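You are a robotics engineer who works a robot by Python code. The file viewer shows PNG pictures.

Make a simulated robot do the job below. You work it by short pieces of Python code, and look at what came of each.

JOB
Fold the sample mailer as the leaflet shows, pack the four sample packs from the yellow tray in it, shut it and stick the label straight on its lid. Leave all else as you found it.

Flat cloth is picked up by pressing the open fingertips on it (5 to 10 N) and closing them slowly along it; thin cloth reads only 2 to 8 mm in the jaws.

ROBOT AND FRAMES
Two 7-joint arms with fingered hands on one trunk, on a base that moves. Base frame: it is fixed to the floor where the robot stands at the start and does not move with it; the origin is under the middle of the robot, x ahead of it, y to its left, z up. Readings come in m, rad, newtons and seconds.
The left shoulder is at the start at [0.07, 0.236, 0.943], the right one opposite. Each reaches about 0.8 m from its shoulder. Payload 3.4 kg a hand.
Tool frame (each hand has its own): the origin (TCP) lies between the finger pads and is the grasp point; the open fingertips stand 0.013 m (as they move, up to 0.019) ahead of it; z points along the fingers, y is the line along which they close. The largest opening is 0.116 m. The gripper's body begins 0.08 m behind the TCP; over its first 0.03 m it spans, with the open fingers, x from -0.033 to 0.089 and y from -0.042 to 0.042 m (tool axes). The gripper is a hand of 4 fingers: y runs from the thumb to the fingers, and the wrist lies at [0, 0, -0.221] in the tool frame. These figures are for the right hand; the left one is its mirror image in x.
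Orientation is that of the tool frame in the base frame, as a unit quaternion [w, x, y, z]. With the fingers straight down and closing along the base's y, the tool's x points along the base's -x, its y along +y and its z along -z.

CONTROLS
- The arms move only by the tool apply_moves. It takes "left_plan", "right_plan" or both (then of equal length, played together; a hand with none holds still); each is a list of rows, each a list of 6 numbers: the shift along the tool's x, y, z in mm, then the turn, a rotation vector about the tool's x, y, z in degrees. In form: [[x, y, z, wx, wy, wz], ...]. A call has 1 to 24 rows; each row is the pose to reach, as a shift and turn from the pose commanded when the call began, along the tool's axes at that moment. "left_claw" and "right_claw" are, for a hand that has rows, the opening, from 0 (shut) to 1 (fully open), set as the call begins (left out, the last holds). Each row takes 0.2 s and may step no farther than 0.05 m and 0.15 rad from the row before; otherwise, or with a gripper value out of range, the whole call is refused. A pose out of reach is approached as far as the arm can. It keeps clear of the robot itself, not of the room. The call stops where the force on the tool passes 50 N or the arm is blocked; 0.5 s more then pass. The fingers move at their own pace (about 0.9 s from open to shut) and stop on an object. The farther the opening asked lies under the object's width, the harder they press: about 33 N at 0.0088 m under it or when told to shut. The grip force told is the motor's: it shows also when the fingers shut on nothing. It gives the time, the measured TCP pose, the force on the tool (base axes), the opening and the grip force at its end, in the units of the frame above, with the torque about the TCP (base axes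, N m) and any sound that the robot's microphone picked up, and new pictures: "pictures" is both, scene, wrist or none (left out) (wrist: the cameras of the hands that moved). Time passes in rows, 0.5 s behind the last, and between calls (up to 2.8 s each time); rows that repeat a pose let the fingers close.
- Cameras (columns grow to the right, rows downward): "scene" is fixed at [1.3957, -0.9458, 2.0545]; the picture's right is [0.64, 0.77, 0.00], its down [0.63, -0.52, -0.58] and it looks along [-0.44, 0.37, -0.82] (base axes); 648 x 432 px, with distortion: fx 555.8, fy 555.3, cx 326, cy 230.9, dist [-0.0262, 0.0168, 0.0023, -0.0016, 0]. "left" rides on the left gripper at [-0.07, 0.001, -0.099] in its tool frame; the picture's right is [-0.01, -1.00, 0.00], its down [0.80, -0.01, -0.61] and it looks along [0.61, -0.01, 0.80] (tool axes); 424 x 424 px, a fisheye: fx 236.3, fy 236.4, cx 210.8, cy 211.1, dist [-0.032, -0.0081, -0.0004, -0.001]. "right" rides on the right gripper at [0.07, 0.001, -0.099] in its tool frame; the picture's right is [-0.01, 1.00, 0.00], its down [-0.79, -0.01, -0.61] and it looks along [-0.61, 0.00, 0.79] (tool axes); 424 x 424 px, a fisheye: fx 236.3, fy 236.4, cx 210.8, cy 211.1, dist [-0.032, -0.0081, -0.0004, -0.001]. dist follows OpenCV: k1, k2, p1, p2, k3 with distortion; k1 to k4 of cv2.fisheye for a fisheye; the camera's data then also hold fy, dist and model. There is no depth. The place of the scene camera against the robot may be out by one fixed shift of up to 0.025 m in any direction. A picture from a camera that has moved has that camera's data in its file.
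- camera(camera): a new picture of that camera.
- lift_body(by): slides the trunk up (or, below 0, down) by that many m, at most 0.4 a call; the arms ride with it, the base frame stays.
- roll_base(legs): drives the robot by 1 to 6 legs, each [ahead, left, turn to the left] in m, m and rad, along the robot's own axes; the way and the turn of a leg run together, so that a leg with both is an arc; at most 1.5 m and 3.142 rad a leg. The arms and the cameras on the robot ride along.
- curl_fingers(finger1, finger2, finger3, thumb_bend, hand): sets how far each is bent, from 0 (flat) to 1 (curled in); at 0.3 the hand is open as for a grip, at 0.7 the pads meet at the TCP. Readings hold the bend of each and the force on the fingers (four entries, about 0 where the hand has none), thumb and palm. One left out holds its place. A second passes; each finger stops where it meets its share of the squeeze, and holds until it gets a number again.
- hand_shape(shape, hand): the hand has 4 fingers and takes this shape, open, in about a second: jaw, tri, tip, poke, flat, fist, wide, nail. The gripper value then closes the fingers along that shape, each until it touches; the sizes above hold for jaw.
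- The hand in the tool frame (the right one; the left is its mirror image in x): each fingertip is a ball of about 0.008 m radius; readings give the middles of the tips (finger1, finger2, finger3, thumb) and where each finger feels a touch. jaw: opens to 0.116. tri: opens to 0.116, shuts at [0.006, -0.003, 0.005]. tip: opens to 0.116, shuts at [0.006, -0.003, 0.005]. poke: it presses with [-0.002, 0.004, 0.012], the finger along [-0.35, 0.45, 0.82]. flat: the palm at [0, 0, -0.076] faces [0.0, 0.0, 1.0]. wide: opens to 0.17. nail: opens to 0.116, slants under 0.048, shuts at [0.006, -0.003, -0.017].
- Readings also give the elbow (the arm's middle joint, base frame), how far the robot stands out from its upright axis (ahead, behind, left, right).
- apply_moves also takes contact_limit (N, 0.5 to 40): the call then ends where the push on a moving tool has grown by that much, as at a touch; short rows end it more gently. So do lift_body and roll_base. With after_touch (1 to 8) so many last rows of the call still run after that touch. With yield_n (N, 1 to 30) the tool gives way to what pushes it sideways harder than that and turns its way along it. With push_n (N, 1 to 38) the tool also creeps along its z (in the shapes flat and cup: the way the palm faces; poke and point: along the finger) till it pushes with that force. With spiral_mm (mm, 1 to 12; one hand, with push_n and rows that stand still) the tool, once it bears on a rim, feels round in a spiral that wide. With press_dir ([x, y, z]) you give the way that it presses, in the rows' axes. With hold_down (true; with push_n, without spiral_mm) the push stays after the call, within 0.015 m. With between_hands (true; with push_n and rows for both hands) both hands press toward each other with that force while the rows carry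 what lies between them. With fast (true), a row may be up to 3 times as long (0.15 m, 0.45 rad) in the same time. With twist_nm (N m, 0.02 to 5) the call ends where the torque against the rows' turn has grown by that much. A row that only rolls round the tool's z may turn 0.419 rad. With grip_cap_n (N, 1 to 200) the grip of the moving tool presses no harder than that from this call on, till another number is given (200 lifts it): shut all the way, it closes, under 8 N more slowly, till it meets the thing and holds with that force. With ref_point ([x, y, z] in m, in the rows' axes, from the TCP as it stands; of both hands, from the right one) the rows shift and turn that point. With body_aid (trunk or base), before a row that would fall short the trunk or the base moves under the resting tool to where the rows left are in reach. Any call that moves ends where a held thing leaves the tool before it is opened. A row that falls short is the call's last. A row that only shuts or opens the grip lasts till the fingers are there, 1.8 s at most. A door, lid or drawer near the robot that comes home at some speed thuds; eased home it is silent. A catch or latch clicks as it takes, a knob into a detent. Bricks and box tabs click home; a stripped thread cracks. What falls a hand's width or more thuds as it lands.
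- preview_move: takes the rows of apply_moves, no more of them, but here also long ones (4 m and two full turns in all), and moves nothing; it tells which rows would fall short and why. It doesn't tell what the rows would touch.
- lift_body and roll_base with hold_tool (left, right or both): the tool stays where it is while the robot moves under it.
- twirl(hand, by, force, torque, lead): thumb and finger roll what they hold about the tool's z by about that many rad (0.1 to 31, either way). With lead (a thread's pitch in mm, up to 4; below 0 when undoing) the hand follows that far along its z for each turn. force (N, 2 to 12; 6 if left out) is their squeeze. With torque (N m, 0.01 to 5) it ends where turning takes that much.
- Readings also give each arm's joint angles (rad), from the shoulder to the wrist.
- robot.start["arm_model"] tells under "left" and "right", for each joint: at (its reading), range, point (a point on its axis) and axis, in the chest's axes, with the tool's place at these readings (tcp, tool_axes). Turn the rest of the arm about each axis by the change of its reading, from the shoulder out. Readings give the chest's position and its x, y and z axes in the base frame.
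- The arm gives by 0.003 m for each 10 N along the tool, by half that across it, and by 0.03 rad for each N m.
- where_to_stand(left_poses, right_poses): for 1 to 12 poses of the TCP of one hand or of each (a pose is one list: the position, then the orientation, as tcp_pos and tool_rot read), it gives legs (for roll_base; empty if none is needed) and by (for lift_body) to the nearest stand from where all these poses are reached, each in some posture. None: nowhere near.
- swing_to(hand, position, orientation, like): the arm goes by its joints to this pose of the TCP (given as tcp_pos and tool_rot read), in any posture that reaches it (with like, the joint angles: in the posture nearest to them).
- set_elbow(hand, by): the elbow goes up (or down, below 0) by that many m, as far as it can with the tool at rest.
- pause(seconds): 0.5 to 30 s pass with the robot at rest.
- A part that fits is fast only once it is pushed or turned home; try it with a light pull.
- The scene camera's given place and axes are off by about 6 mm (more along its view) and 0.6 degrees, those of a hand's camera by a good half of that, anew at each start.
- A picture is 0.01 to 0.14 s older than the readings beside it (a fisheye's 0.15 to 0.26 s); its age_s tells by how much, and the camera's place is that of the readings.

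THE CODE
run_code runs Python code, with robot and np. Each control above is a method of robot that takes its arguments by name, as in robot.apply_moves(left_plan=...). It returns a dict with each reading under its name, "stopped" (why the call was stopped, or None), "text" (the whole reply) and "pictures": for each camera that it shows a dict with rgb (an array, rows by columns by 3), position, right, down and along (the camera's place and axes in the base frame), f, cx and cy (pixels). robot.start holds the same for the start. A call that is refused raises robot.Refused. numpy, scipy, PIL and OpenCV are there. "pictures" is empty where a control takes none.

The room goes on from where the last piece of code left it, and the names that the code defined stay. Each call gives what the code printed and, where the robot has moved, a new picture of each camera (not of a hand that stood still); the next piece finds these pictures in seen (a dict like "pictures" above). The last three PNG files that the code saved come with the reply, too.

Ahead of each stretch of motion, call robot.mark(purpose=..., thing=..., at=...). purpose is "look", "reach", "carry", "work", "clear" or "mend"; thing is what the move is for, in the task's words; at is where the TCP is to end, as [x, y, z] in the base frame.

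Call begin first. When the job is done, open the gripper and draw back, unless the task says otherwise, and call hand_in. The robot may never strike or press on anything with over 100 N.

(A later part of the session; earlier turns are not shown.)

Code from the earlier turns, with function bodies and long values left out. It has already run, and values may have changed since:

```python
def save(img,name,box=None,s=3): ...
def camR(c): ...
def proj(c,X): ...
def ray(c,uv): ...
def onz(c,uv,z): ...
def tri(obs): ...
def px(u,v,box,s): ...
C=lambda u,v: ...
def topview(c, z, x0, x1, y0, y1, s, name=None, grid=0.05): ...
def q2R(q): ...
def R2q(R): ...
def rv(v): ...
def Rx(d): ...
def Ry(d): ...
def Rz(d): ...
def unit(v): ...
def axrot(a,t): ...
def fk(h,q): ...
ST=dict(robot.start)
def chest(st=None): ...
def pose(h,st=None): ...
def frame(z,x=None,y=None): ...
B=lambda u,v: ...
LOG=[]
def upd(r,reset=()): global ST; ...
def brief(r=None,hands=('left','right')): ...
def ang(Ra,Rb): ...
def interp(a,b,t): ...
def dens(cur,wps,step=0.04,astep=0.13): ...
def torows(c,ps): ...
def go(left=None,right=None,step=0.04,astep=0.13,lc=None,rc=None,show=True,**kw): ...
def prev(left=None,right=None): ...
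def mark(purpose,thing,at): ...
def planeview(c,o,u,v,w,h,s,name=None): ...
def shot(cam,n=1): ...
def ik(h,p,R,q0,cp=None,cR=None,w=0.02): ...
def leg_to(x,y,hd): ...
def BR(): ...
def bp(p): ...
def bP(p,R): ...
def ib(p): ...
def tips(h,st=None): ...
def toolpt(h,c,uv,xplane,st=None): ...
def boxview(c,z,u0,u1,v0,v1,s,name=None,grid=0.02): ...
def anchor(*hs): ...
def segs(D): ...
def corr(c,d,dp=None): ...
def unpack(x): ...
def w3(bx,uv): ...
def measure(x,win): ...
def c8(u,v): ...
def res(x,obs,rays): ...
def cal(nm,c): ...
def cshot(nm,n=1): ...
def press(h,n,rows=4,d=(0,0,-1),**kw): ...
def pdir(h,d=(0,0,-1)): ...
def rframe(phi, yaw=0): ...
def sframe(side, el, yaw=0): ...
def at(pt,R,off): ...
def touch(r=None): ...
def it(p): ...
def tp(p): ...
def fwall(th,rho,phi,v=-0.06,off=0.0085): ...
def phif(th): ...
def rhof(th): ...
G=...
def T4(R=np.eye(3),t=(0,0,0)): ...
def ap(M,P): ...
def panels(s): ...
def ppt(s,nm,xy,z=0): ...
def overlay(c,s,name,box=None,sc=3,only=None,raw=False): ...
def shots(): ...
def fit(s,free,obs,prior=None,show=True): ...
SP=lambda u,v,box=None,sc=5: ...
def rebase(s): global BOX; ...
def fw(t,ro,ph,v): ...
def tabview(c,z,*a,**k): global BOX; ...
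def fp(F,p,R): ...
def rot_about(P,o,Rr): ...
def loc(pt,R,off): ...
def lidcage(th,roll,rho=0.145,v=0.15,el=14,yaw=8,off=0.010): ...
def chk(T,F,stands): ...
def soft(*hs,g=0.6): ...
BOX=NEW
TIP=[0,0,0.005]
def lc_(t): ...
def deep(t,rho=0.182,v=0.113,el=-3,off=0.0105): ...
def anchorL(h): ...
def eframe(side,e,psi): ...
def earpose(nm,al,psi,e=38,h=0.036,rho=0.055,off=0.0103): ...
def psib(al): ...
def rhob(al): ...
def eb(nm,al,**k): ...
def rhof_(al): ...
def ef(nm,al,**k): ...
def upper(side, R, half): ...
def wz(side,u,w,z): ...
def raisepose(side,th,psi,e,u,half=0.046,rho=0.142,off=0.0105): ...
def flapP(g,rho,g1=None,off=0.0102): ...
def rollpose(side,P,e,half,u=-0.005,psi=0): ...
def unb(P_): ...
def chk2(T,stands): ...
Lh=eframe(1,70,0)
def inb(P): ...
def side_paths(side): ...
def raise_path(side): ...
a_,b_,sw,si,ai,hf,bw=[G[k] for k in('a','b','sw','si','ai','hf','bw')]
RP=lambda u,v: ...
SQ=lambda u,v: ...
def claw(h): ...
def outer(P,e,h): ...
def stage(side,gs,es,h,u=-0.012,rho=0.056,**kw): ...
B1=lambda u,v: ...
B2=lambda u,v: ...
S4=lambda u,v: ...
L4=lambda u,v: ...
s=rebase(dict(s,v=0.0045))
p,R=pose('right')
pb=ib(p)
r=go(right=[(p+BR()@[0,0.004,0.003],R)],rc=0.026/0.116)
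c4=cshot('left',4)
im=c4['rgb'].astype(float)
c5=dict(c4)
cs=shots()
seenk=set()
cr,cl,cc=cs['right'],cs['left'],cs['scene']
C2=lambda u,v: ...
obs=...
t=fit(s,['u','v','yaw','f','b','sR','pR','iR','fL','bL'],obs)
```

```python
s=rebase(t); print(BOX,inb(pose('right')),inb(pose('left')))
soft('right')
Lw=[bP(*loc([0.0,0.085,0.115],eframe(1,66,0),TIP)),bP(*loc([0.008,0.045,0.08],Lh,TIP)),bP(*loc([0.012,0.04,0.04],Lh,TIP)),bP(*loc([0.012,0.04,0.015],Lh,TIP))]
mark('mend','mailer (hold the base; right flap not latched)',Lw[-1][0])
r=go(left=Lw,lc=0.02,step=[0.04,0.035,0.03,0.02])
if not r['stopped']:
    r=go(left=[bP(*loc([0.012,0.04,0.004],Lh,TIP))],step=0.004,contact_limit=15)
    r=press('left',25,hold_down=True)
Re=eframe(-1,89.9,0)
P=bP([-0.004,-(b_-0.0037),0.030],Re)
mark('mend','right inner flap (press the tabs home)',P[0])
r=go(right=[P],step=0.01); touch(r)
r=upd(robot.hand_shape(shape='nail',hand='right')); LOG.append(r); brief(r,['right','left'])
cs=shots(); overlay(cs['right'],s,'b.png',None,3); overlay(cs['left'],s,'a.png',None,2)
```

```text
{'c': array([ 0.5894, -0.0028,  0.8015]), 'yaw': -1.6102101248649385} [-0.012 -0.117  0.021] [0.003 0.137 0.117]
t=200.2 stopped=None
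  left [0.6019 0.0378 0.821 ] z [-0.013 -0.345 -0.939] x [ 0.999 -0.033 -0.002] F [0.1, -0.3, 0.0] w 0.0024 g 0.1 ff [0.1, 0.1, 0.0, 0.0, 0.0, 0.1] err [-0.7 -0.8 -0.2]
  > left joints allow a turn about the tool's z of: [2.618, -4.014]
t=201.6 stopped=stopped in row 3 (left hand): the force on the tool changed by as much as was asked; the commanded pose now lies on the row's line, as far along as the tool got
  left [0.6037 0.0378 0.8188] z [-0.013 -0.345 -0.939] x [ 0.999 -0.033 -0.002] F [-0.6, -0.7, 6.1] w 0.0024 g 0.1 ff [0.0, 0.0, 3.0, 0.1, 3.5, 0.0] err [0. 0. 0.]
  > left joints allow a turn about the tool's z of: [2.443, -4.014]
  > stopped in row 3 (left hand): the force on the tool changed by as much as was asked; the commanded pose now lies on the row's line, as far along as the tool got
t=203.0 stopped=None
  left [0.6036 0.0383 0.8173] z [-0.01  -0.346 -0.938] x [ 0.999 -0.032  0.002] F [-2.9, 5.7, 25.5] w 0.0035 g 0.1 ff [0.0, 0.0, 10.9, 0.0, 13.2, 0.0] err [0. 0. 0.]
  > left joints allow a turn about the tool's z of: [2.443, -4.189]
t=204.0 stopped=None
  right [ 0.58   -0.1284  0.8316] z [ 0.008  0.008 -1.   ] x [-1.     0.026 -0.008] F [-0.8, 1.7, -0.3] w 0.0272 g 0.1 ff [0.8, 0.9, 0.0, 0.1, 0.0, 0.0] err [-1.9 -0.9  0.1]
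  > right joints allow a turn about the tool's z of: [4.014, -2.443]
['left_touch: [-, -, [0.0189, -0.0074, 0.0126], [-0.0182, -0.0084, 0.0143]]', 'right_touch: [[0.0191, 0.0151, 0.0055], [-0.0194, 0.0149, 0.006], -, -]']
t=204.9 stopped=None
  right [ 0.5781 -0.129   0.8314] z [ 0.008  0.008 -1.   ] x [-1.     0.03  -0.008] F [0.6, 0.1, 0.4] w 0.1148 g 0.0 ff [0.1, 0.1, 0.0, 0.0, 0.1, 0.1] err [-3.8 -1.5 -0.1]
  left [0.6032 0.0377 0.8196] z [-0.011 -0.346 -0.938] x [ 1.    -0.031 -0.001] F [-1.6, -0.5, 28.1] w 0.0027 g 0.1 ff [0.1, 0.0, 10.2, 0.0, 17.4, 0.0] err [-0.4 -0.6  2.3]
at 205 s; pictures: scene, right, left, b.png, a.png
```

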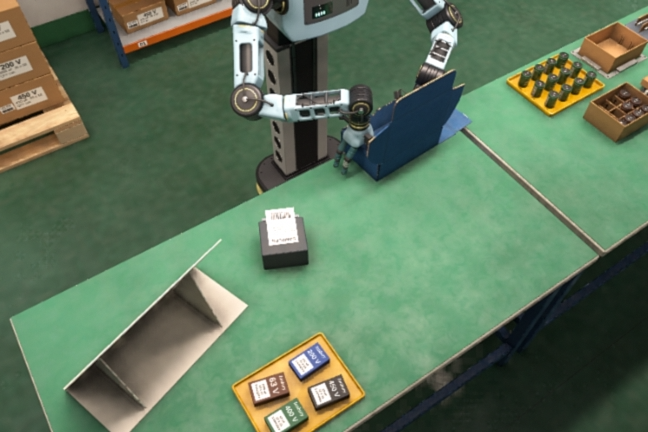

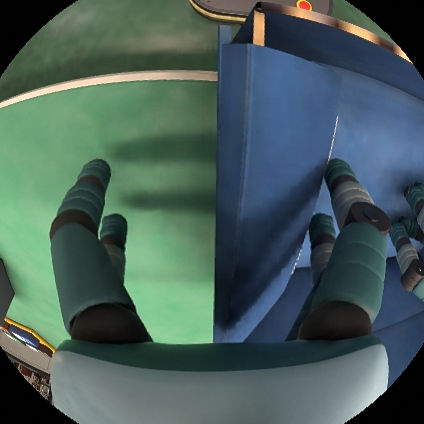

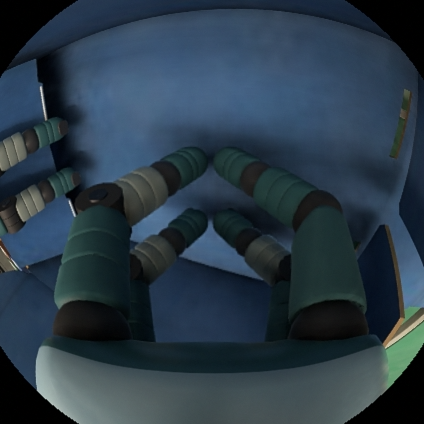

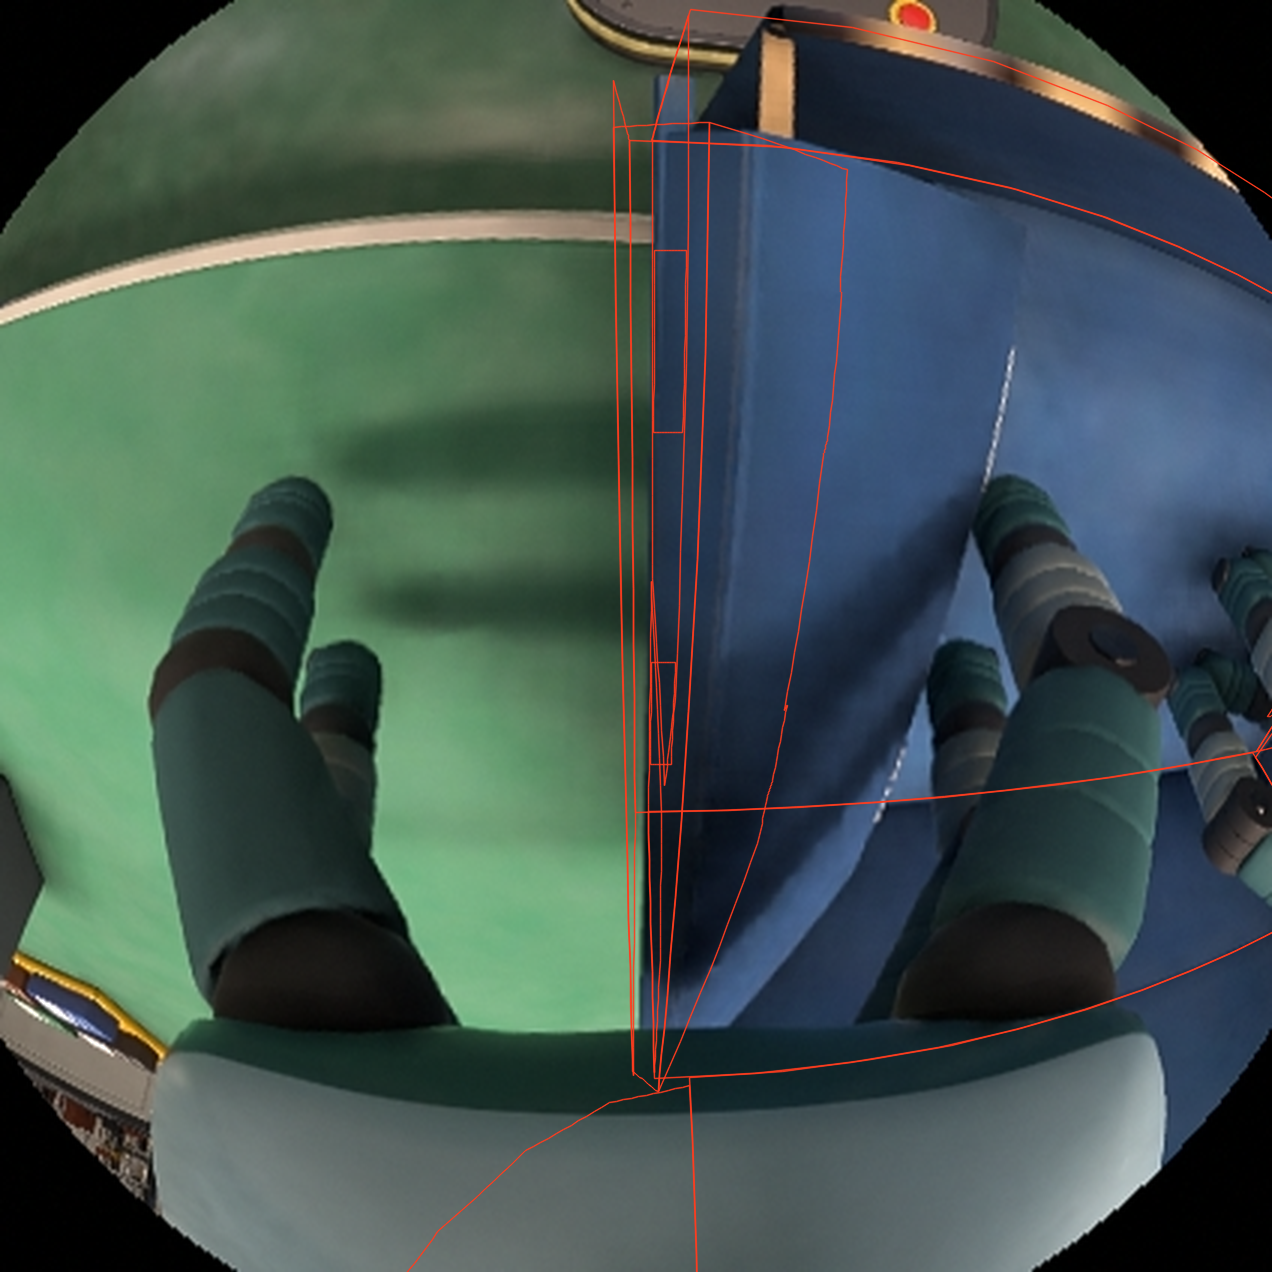

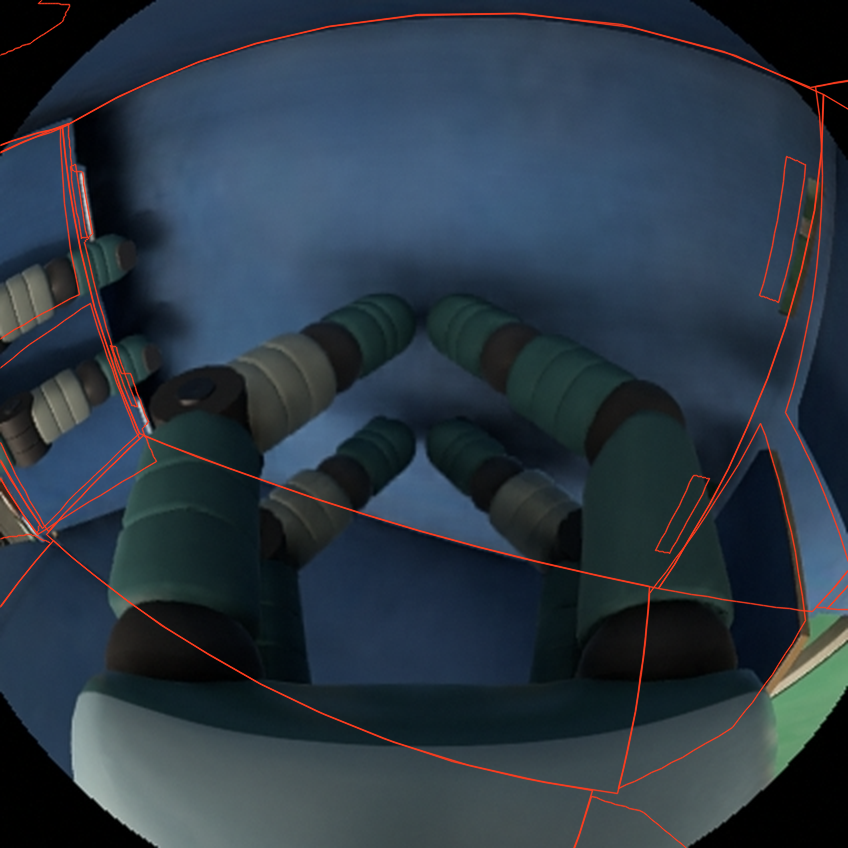

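```python
overlay(cs['left'],s,'a.png',None,3,raw=True)
cr,cl=cs['right'],cs['left']
obs=[(cr,'f',(hf,bw),C(775,20)),(cr,'sR',(sw,-a_),C(672,78)),(cr,'pR',(0,-ai),C(668,133)),(cr,'pR',(G['st'],-ai),C(748,133)),(cr,'iR',(si,-ai),C(1024,226)),(cr,'iR',(si,ai),C(852,875)),(cr,'base',(-a_,-bw),C(695,128)),
(cl,'iR',(si,-ai),C2(72,120)),(cl,'iR',(si+.004,-0.058),C2(82,172)),(cl,'base',(-.063,.119),C2(809,178)),(cl,'base',(-.028,.119),C2(781,312)),(cl,'base',[(-a_,-.1),(-a_,.1)],C2(480,14)),(cl,'base',[(a_,-.1),(a_,.1)],C2(450,545))]
t=fit(s,['u','v','yaw','f','sR','pR','iR'],obs)
overlay(cl,t,'c.png',None,2); overlay(cr,t,'b.png',None,2)
```

```text
{'u': 0.0014, 'v': 0.006, 'yaw': -0.4364, 'f': 85.8432, 'sR': 86.9435, 'pR': 40.0893, 'iR': 100.9485}
res [ 6.8 -0.  -1.1  2.5  0.2 -0.2  2.8 -0.7  0.1 -6.1 -1.9  2.2 -1.4  5.1 -4.  -1.2 -1.   0.9 -0.8 -1.5 -1.6 -0.5 -2.3  1.6]
at 205 s; pictures: a.png, c.png, b.png
```

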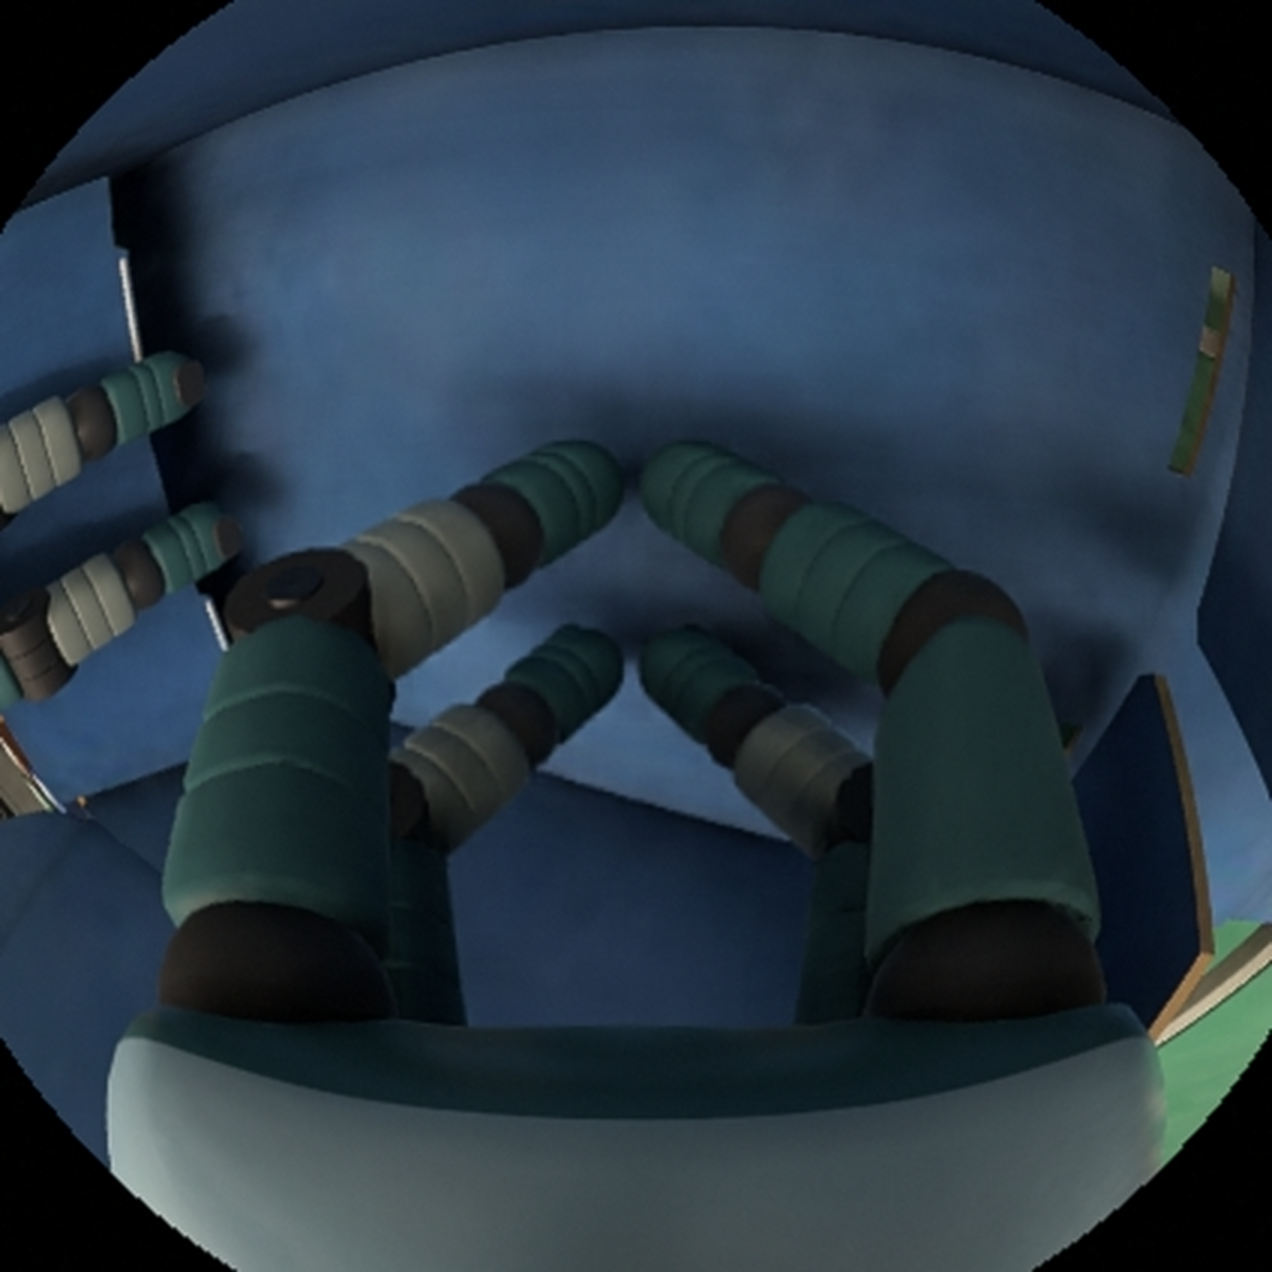

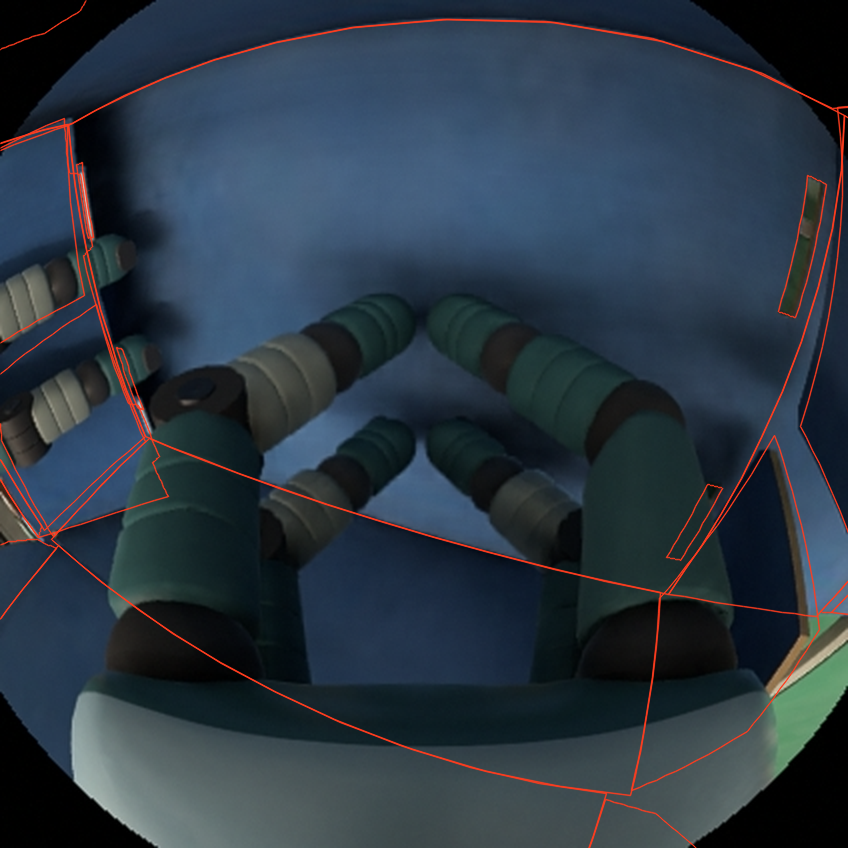

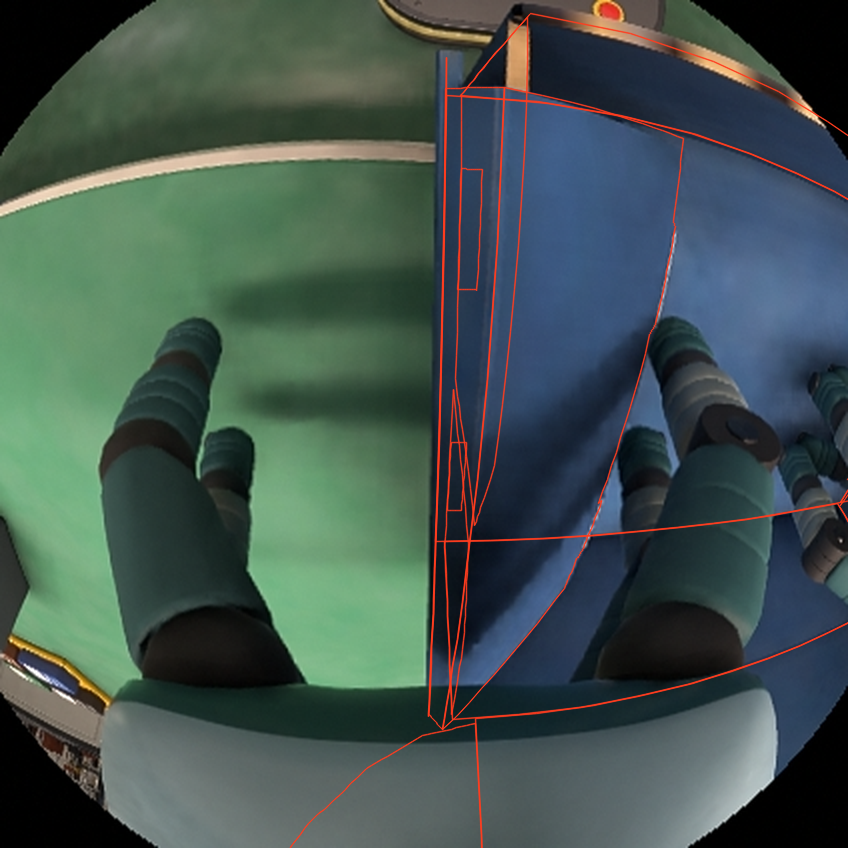

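```python
s=rebase(t); soft('right')
def wp(z,side=-1,u=-0.004,w=-0.0037): return bP([u,side*(b_+w),z],eframe(side,89.9,0))
r=go(right=[wp(0.044)])
r=go(right=[wp(0.044),wp(0.042),wp(0.034),wp(0.027),wp(0.025),wp(0.025)],rc=0,grip_cap_n=9); touch(r); print(ST['right_fingertips'],ST['left_contact_force'])
cs=shots(); s.update(sR=90,pR=60,iR=120); overlay(cs['right'],s,'b.png',None,3); overlay(cs['left'],s,'a.png',None,3)
```

```text
t=206.6 stopped=None
  right [ 0.5832 -0.1196  0.8444] z [ 0.002 -0.    -1.   ] x [-0.999  0.036 -0.002] F [0.3, -0.1, -0.3] w 0.1159 g 0.1 ff [0.0, 0.1, 0.0, 0.0, 0.1, 0.0] err [ 0.7  2.  -1.1]
  > right joints allow a turn about the tool's z of: [3.84, -2.443]
t=211.4 stopped=None
  right [ 0.5846 -0.1245  0.8282] z [ 0.004  0.002 -1.   ] x [-0.999  0.038 -0.004] F [-1.4, -9.2, 1.8] w 0.0298 g 9.2 ff [0.2, 0.4, 6.2, 0.1, 3.6, 0.0] err [ 2.1 -2.9  1.7]
  > right joints allow a turn about the tool's z of: [4.189, -2.443]
['left_touch: [-, -, [0.0184, -0.0108, 0.0142], [-0.0196, -0.0117, 0.0149]]', 'right_touch: [[0.0187, 0.032, 0.0089], [-0.019, 0.0312, 0.0093], [-0.0194, -0.0028, -0.0209], [0.0188, -0.0031, -0.02]]']
[[0.0187, 0.0387, 0.0072], [-0.0191, 0.0395, 0.0073], [-0.0192, -0.0092, -0.0201], [0.0184, -0.0101, -0.0202]] [-1.7, 2.0, 24.8]
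at 212 s; pictures: scene, right, b.png, a.png
```

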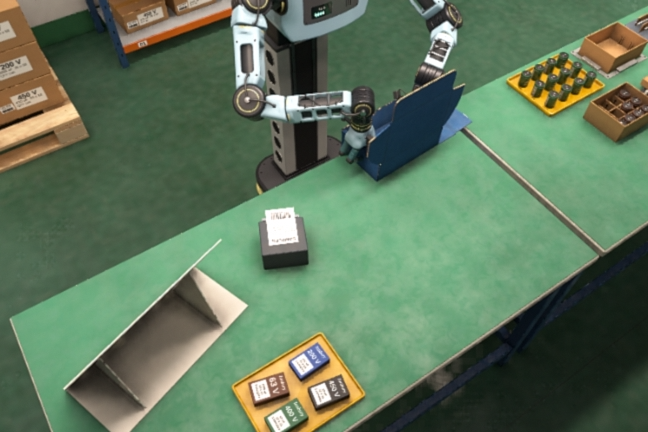

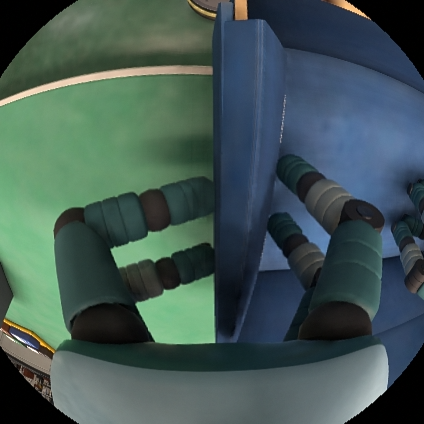

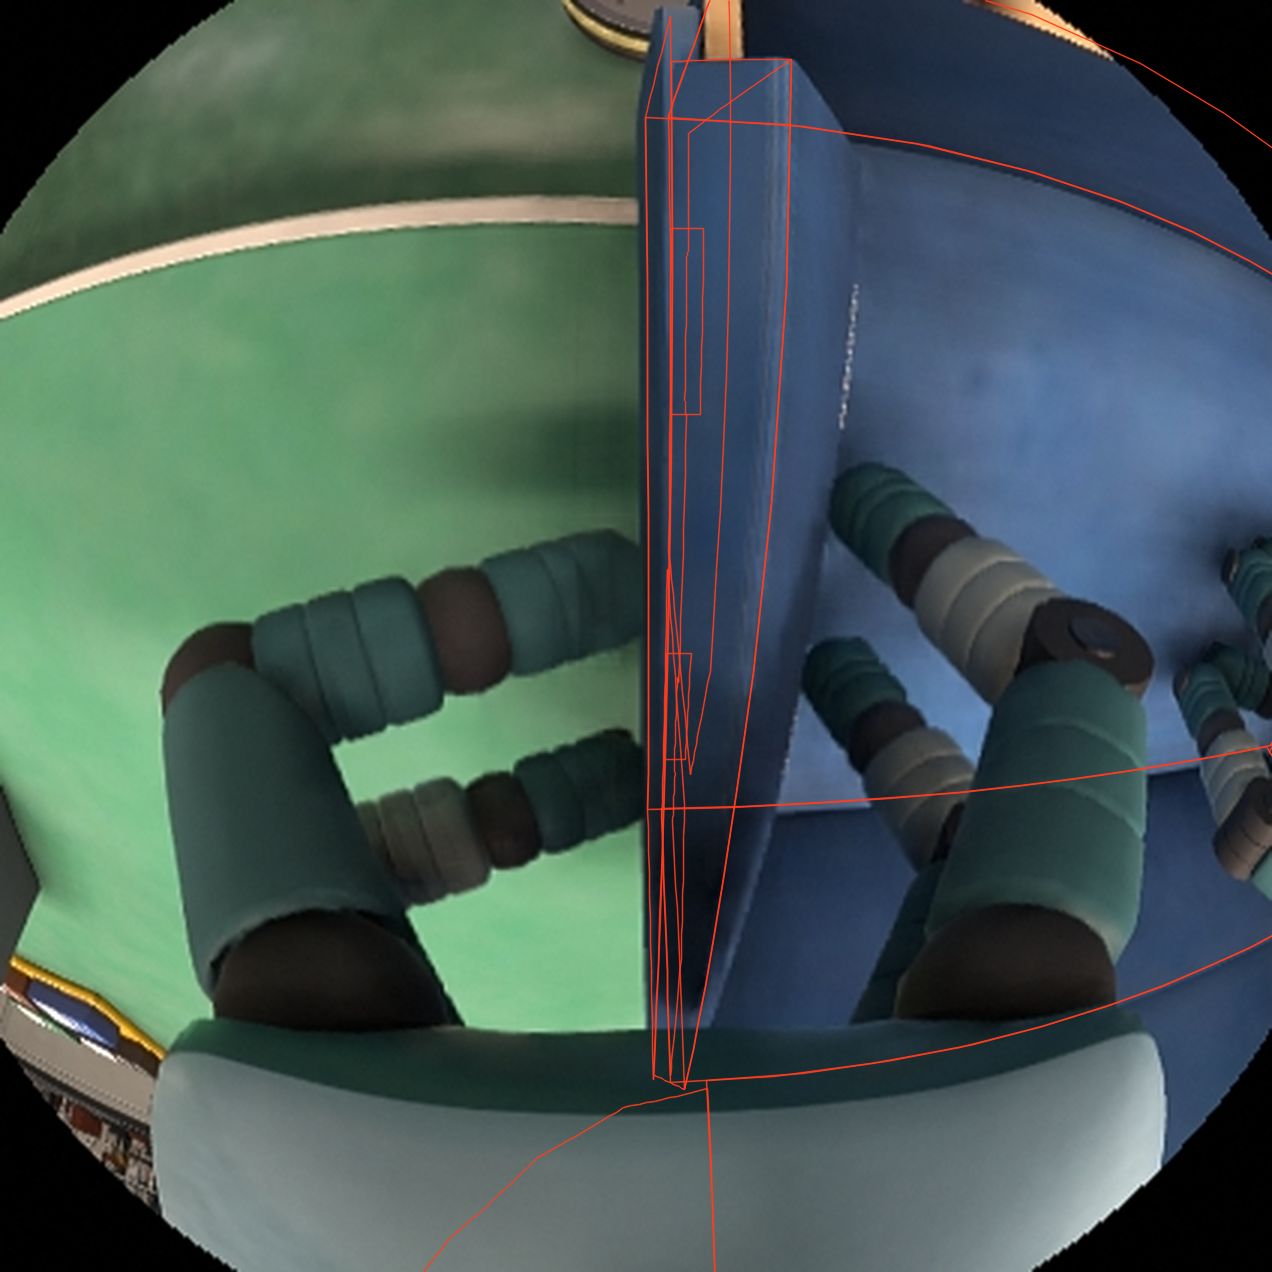

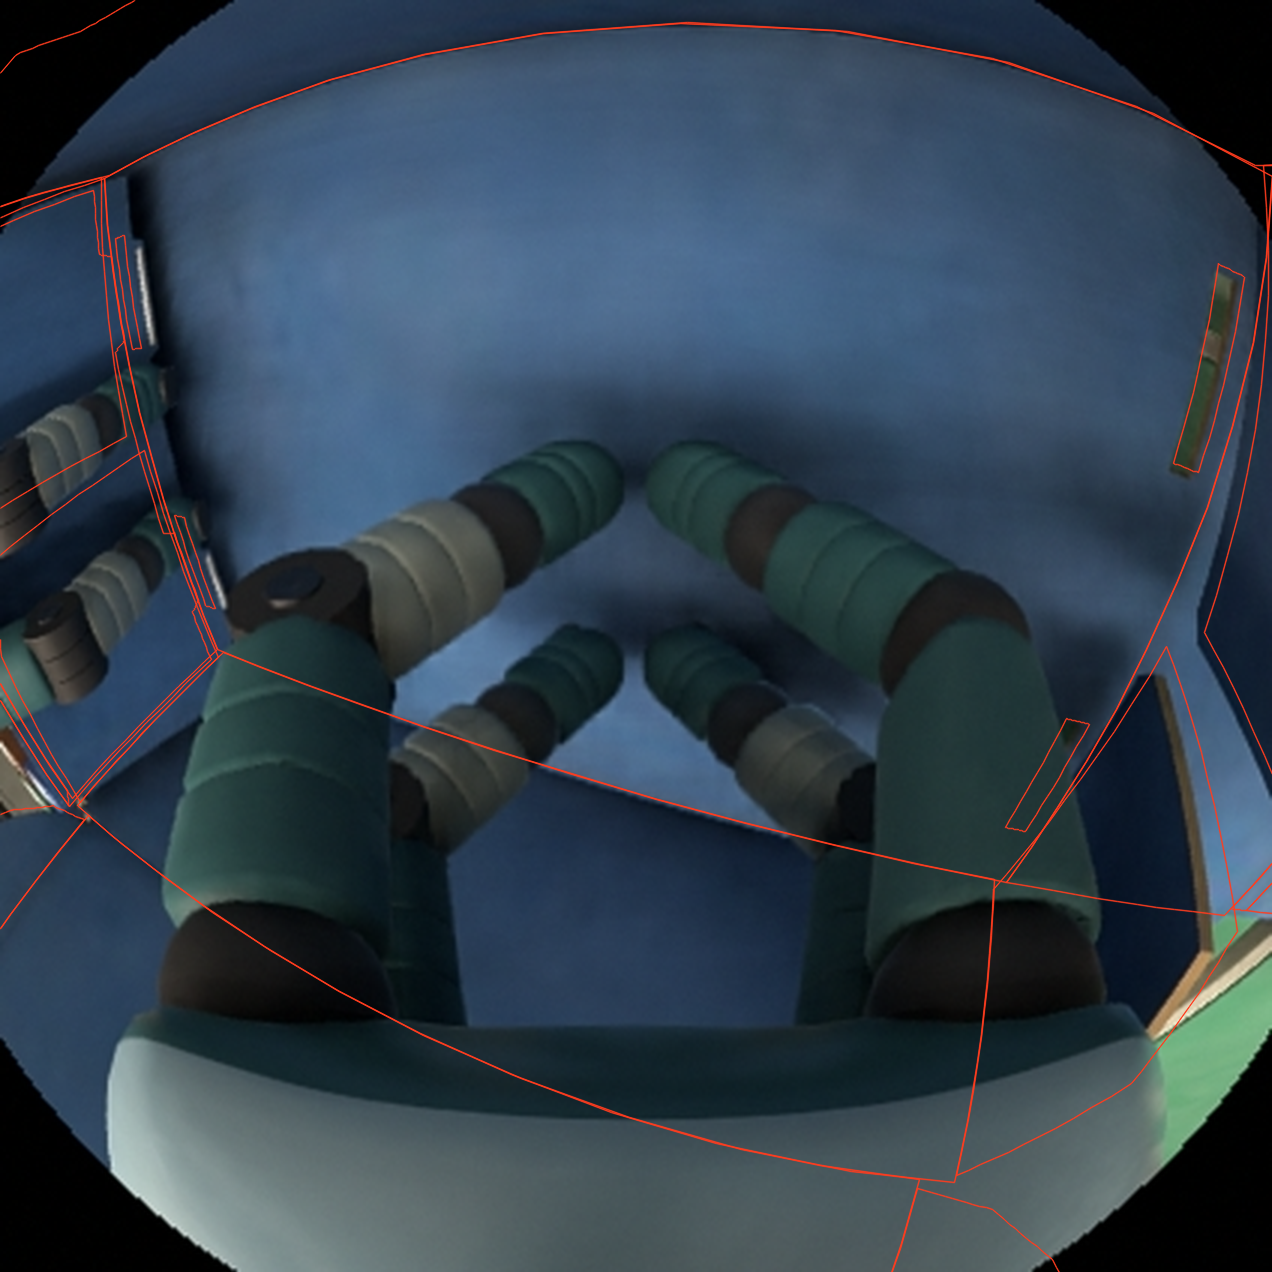

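```python
P=wp(0.025,w=-0.003)
r=go(right=[P],rc=0.0105/0.116,grip_cap_n=12); touch(r); print(ST['right_fingertips'],ST['left_contact_force'])
cs=shots(); overlay(cs['right'],s,'b.png',None,2); overlay(cs['left'],s,'a.png',None,2)
```

```text
t=213.6 stopped=None
  right [ 0.5847 -0.1291  0.8261] z [ 0.004  0.012 -1.   ] x [-0.999  0.042 -0.004] F [-1.8, -19.7, 4.4] w 0.02 g 11.7 ff [0.5, 0.7, 11.6, 0.0, 8.9, 0.0] err [ 2.2 -6.8 -0.4]
  > right joints allow a turn about the tool's z of: [4.189, -2.443]
['left_touch: [-, -, [0.0179, -0.0123, 0.0146], [-0.0198, -0.0117, 0.0137]]', 'right_touch: [[0.0183, 0.0213, 0.0057], [-0.0191, 0.0212, 0.0066], [-0.0182, 0.0039, -0.021], [0.0197, 0.0029, -0.0202]]']
[[0.0186, 0.0281, 0.0053], [-0.0185, 0.0288, 0.0049], [-0.0191, -0.0017, -0.0207], [0.0196, -0.0016, -0.0213]] [-0.1, 8.6, 27.5]
at 214 s; pictures: scene, right, b.png, a.png
```

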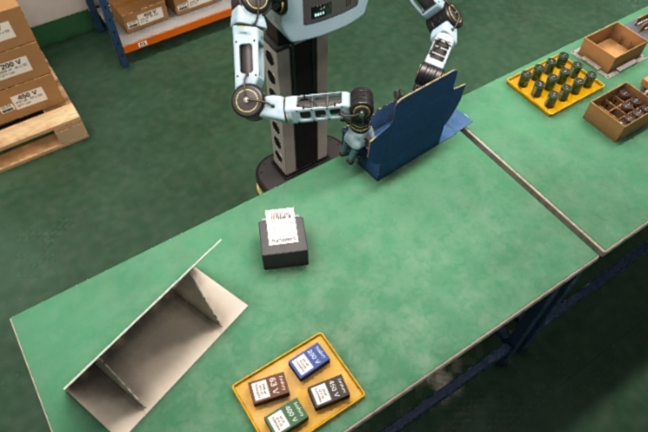

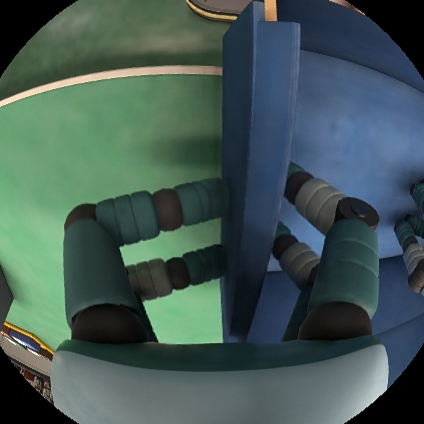

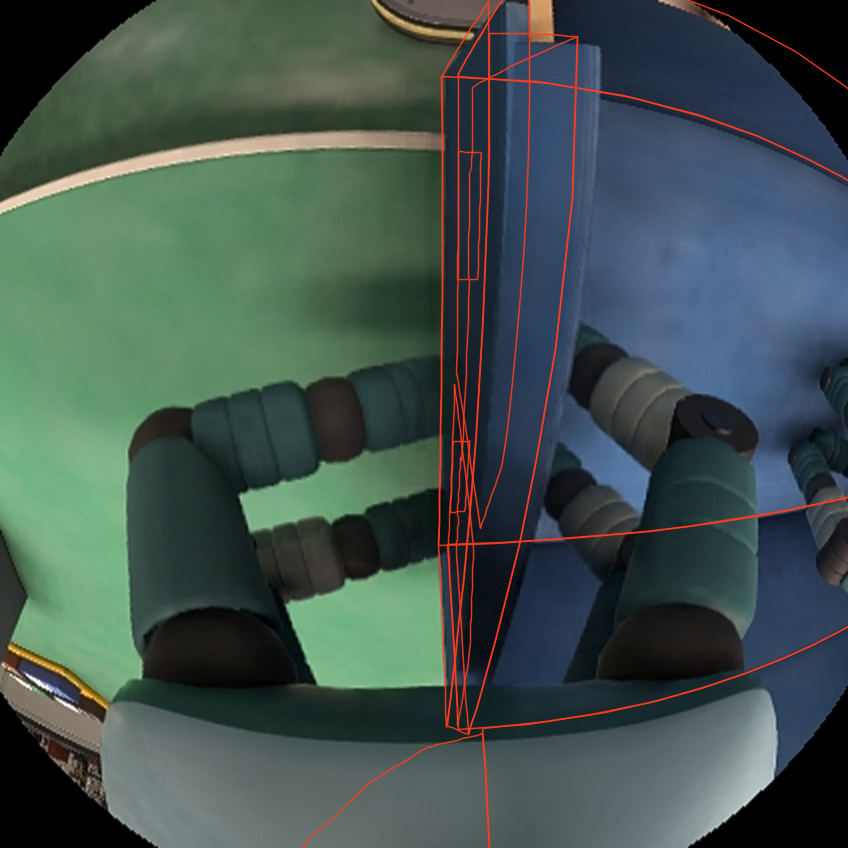

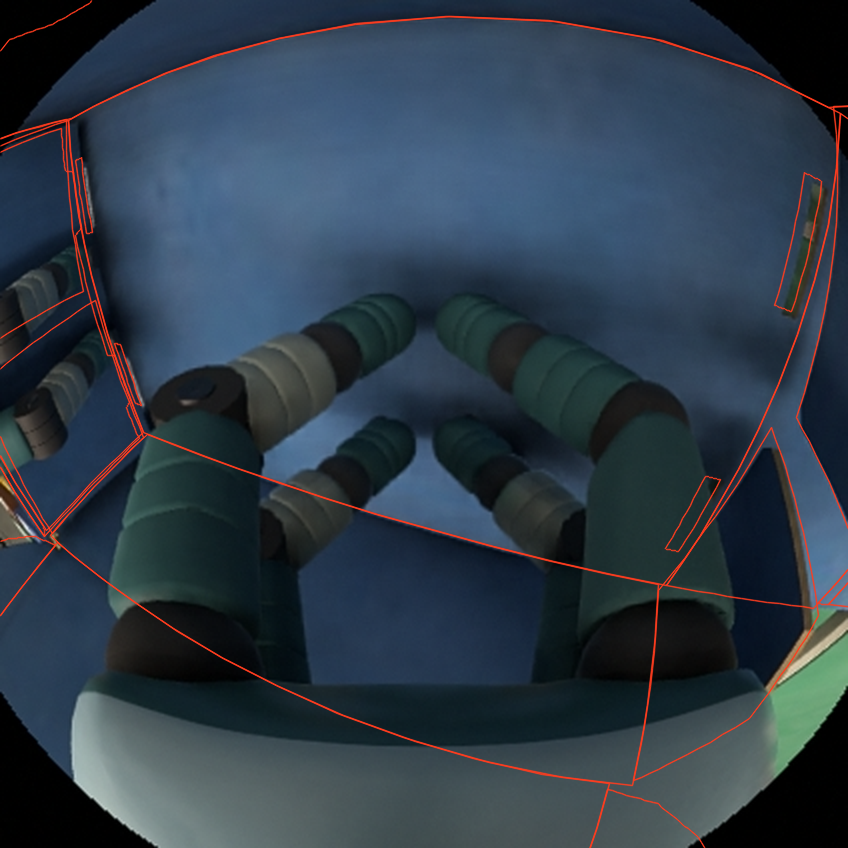

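```python
P=wp(0.025,w=0.001)
r=go(right=[P,P,P,P],rc=0.027/0.116); touch(r); print(ST['right_fingertips'],ST['left_contact_force'])
cs=shots(); overlay(cs['right'],s,'b.png',None,2); overlay(cs['left'],s,'a.png',None,2)
```

```text
t=214.7 stopped=None
  right [ 0.5838 -0.1243  0.828 ] z [ 0.004  0.01  -1.   ] x [-0.999  0.038 -0.004] F [0.2, -3.1, 3.4] w 0.0248 g 0.1 ff [0.3, 0.4, 2.2, 0.0, 1.8, 0.0] err [1.4 2.  1.5]
  > right joints allow a turn about the tool's z of: [4.189, -2.443]
['left_touch: [-, -, [0.0178, -0.01, 0.0148], [-0.0194, -0.0095, 0.0132]]', 'right_touch: [-, [-0.0196, 0.0231, 0.0068], [-0.0193, -0.0003, -0.0203], [0.0183, -0.0004, -0.0187]]']
[[0.0197, 0.0294, 0.006], [-0.0189, 0.0301, 0.0071], [-0.0192, -0.0067, -0.0197], [0.019, -0.0071, -0.0186]] [-1.1, 6.4, 22.8]
at 215 s; pictures: scene, right, b.png, a.png
```

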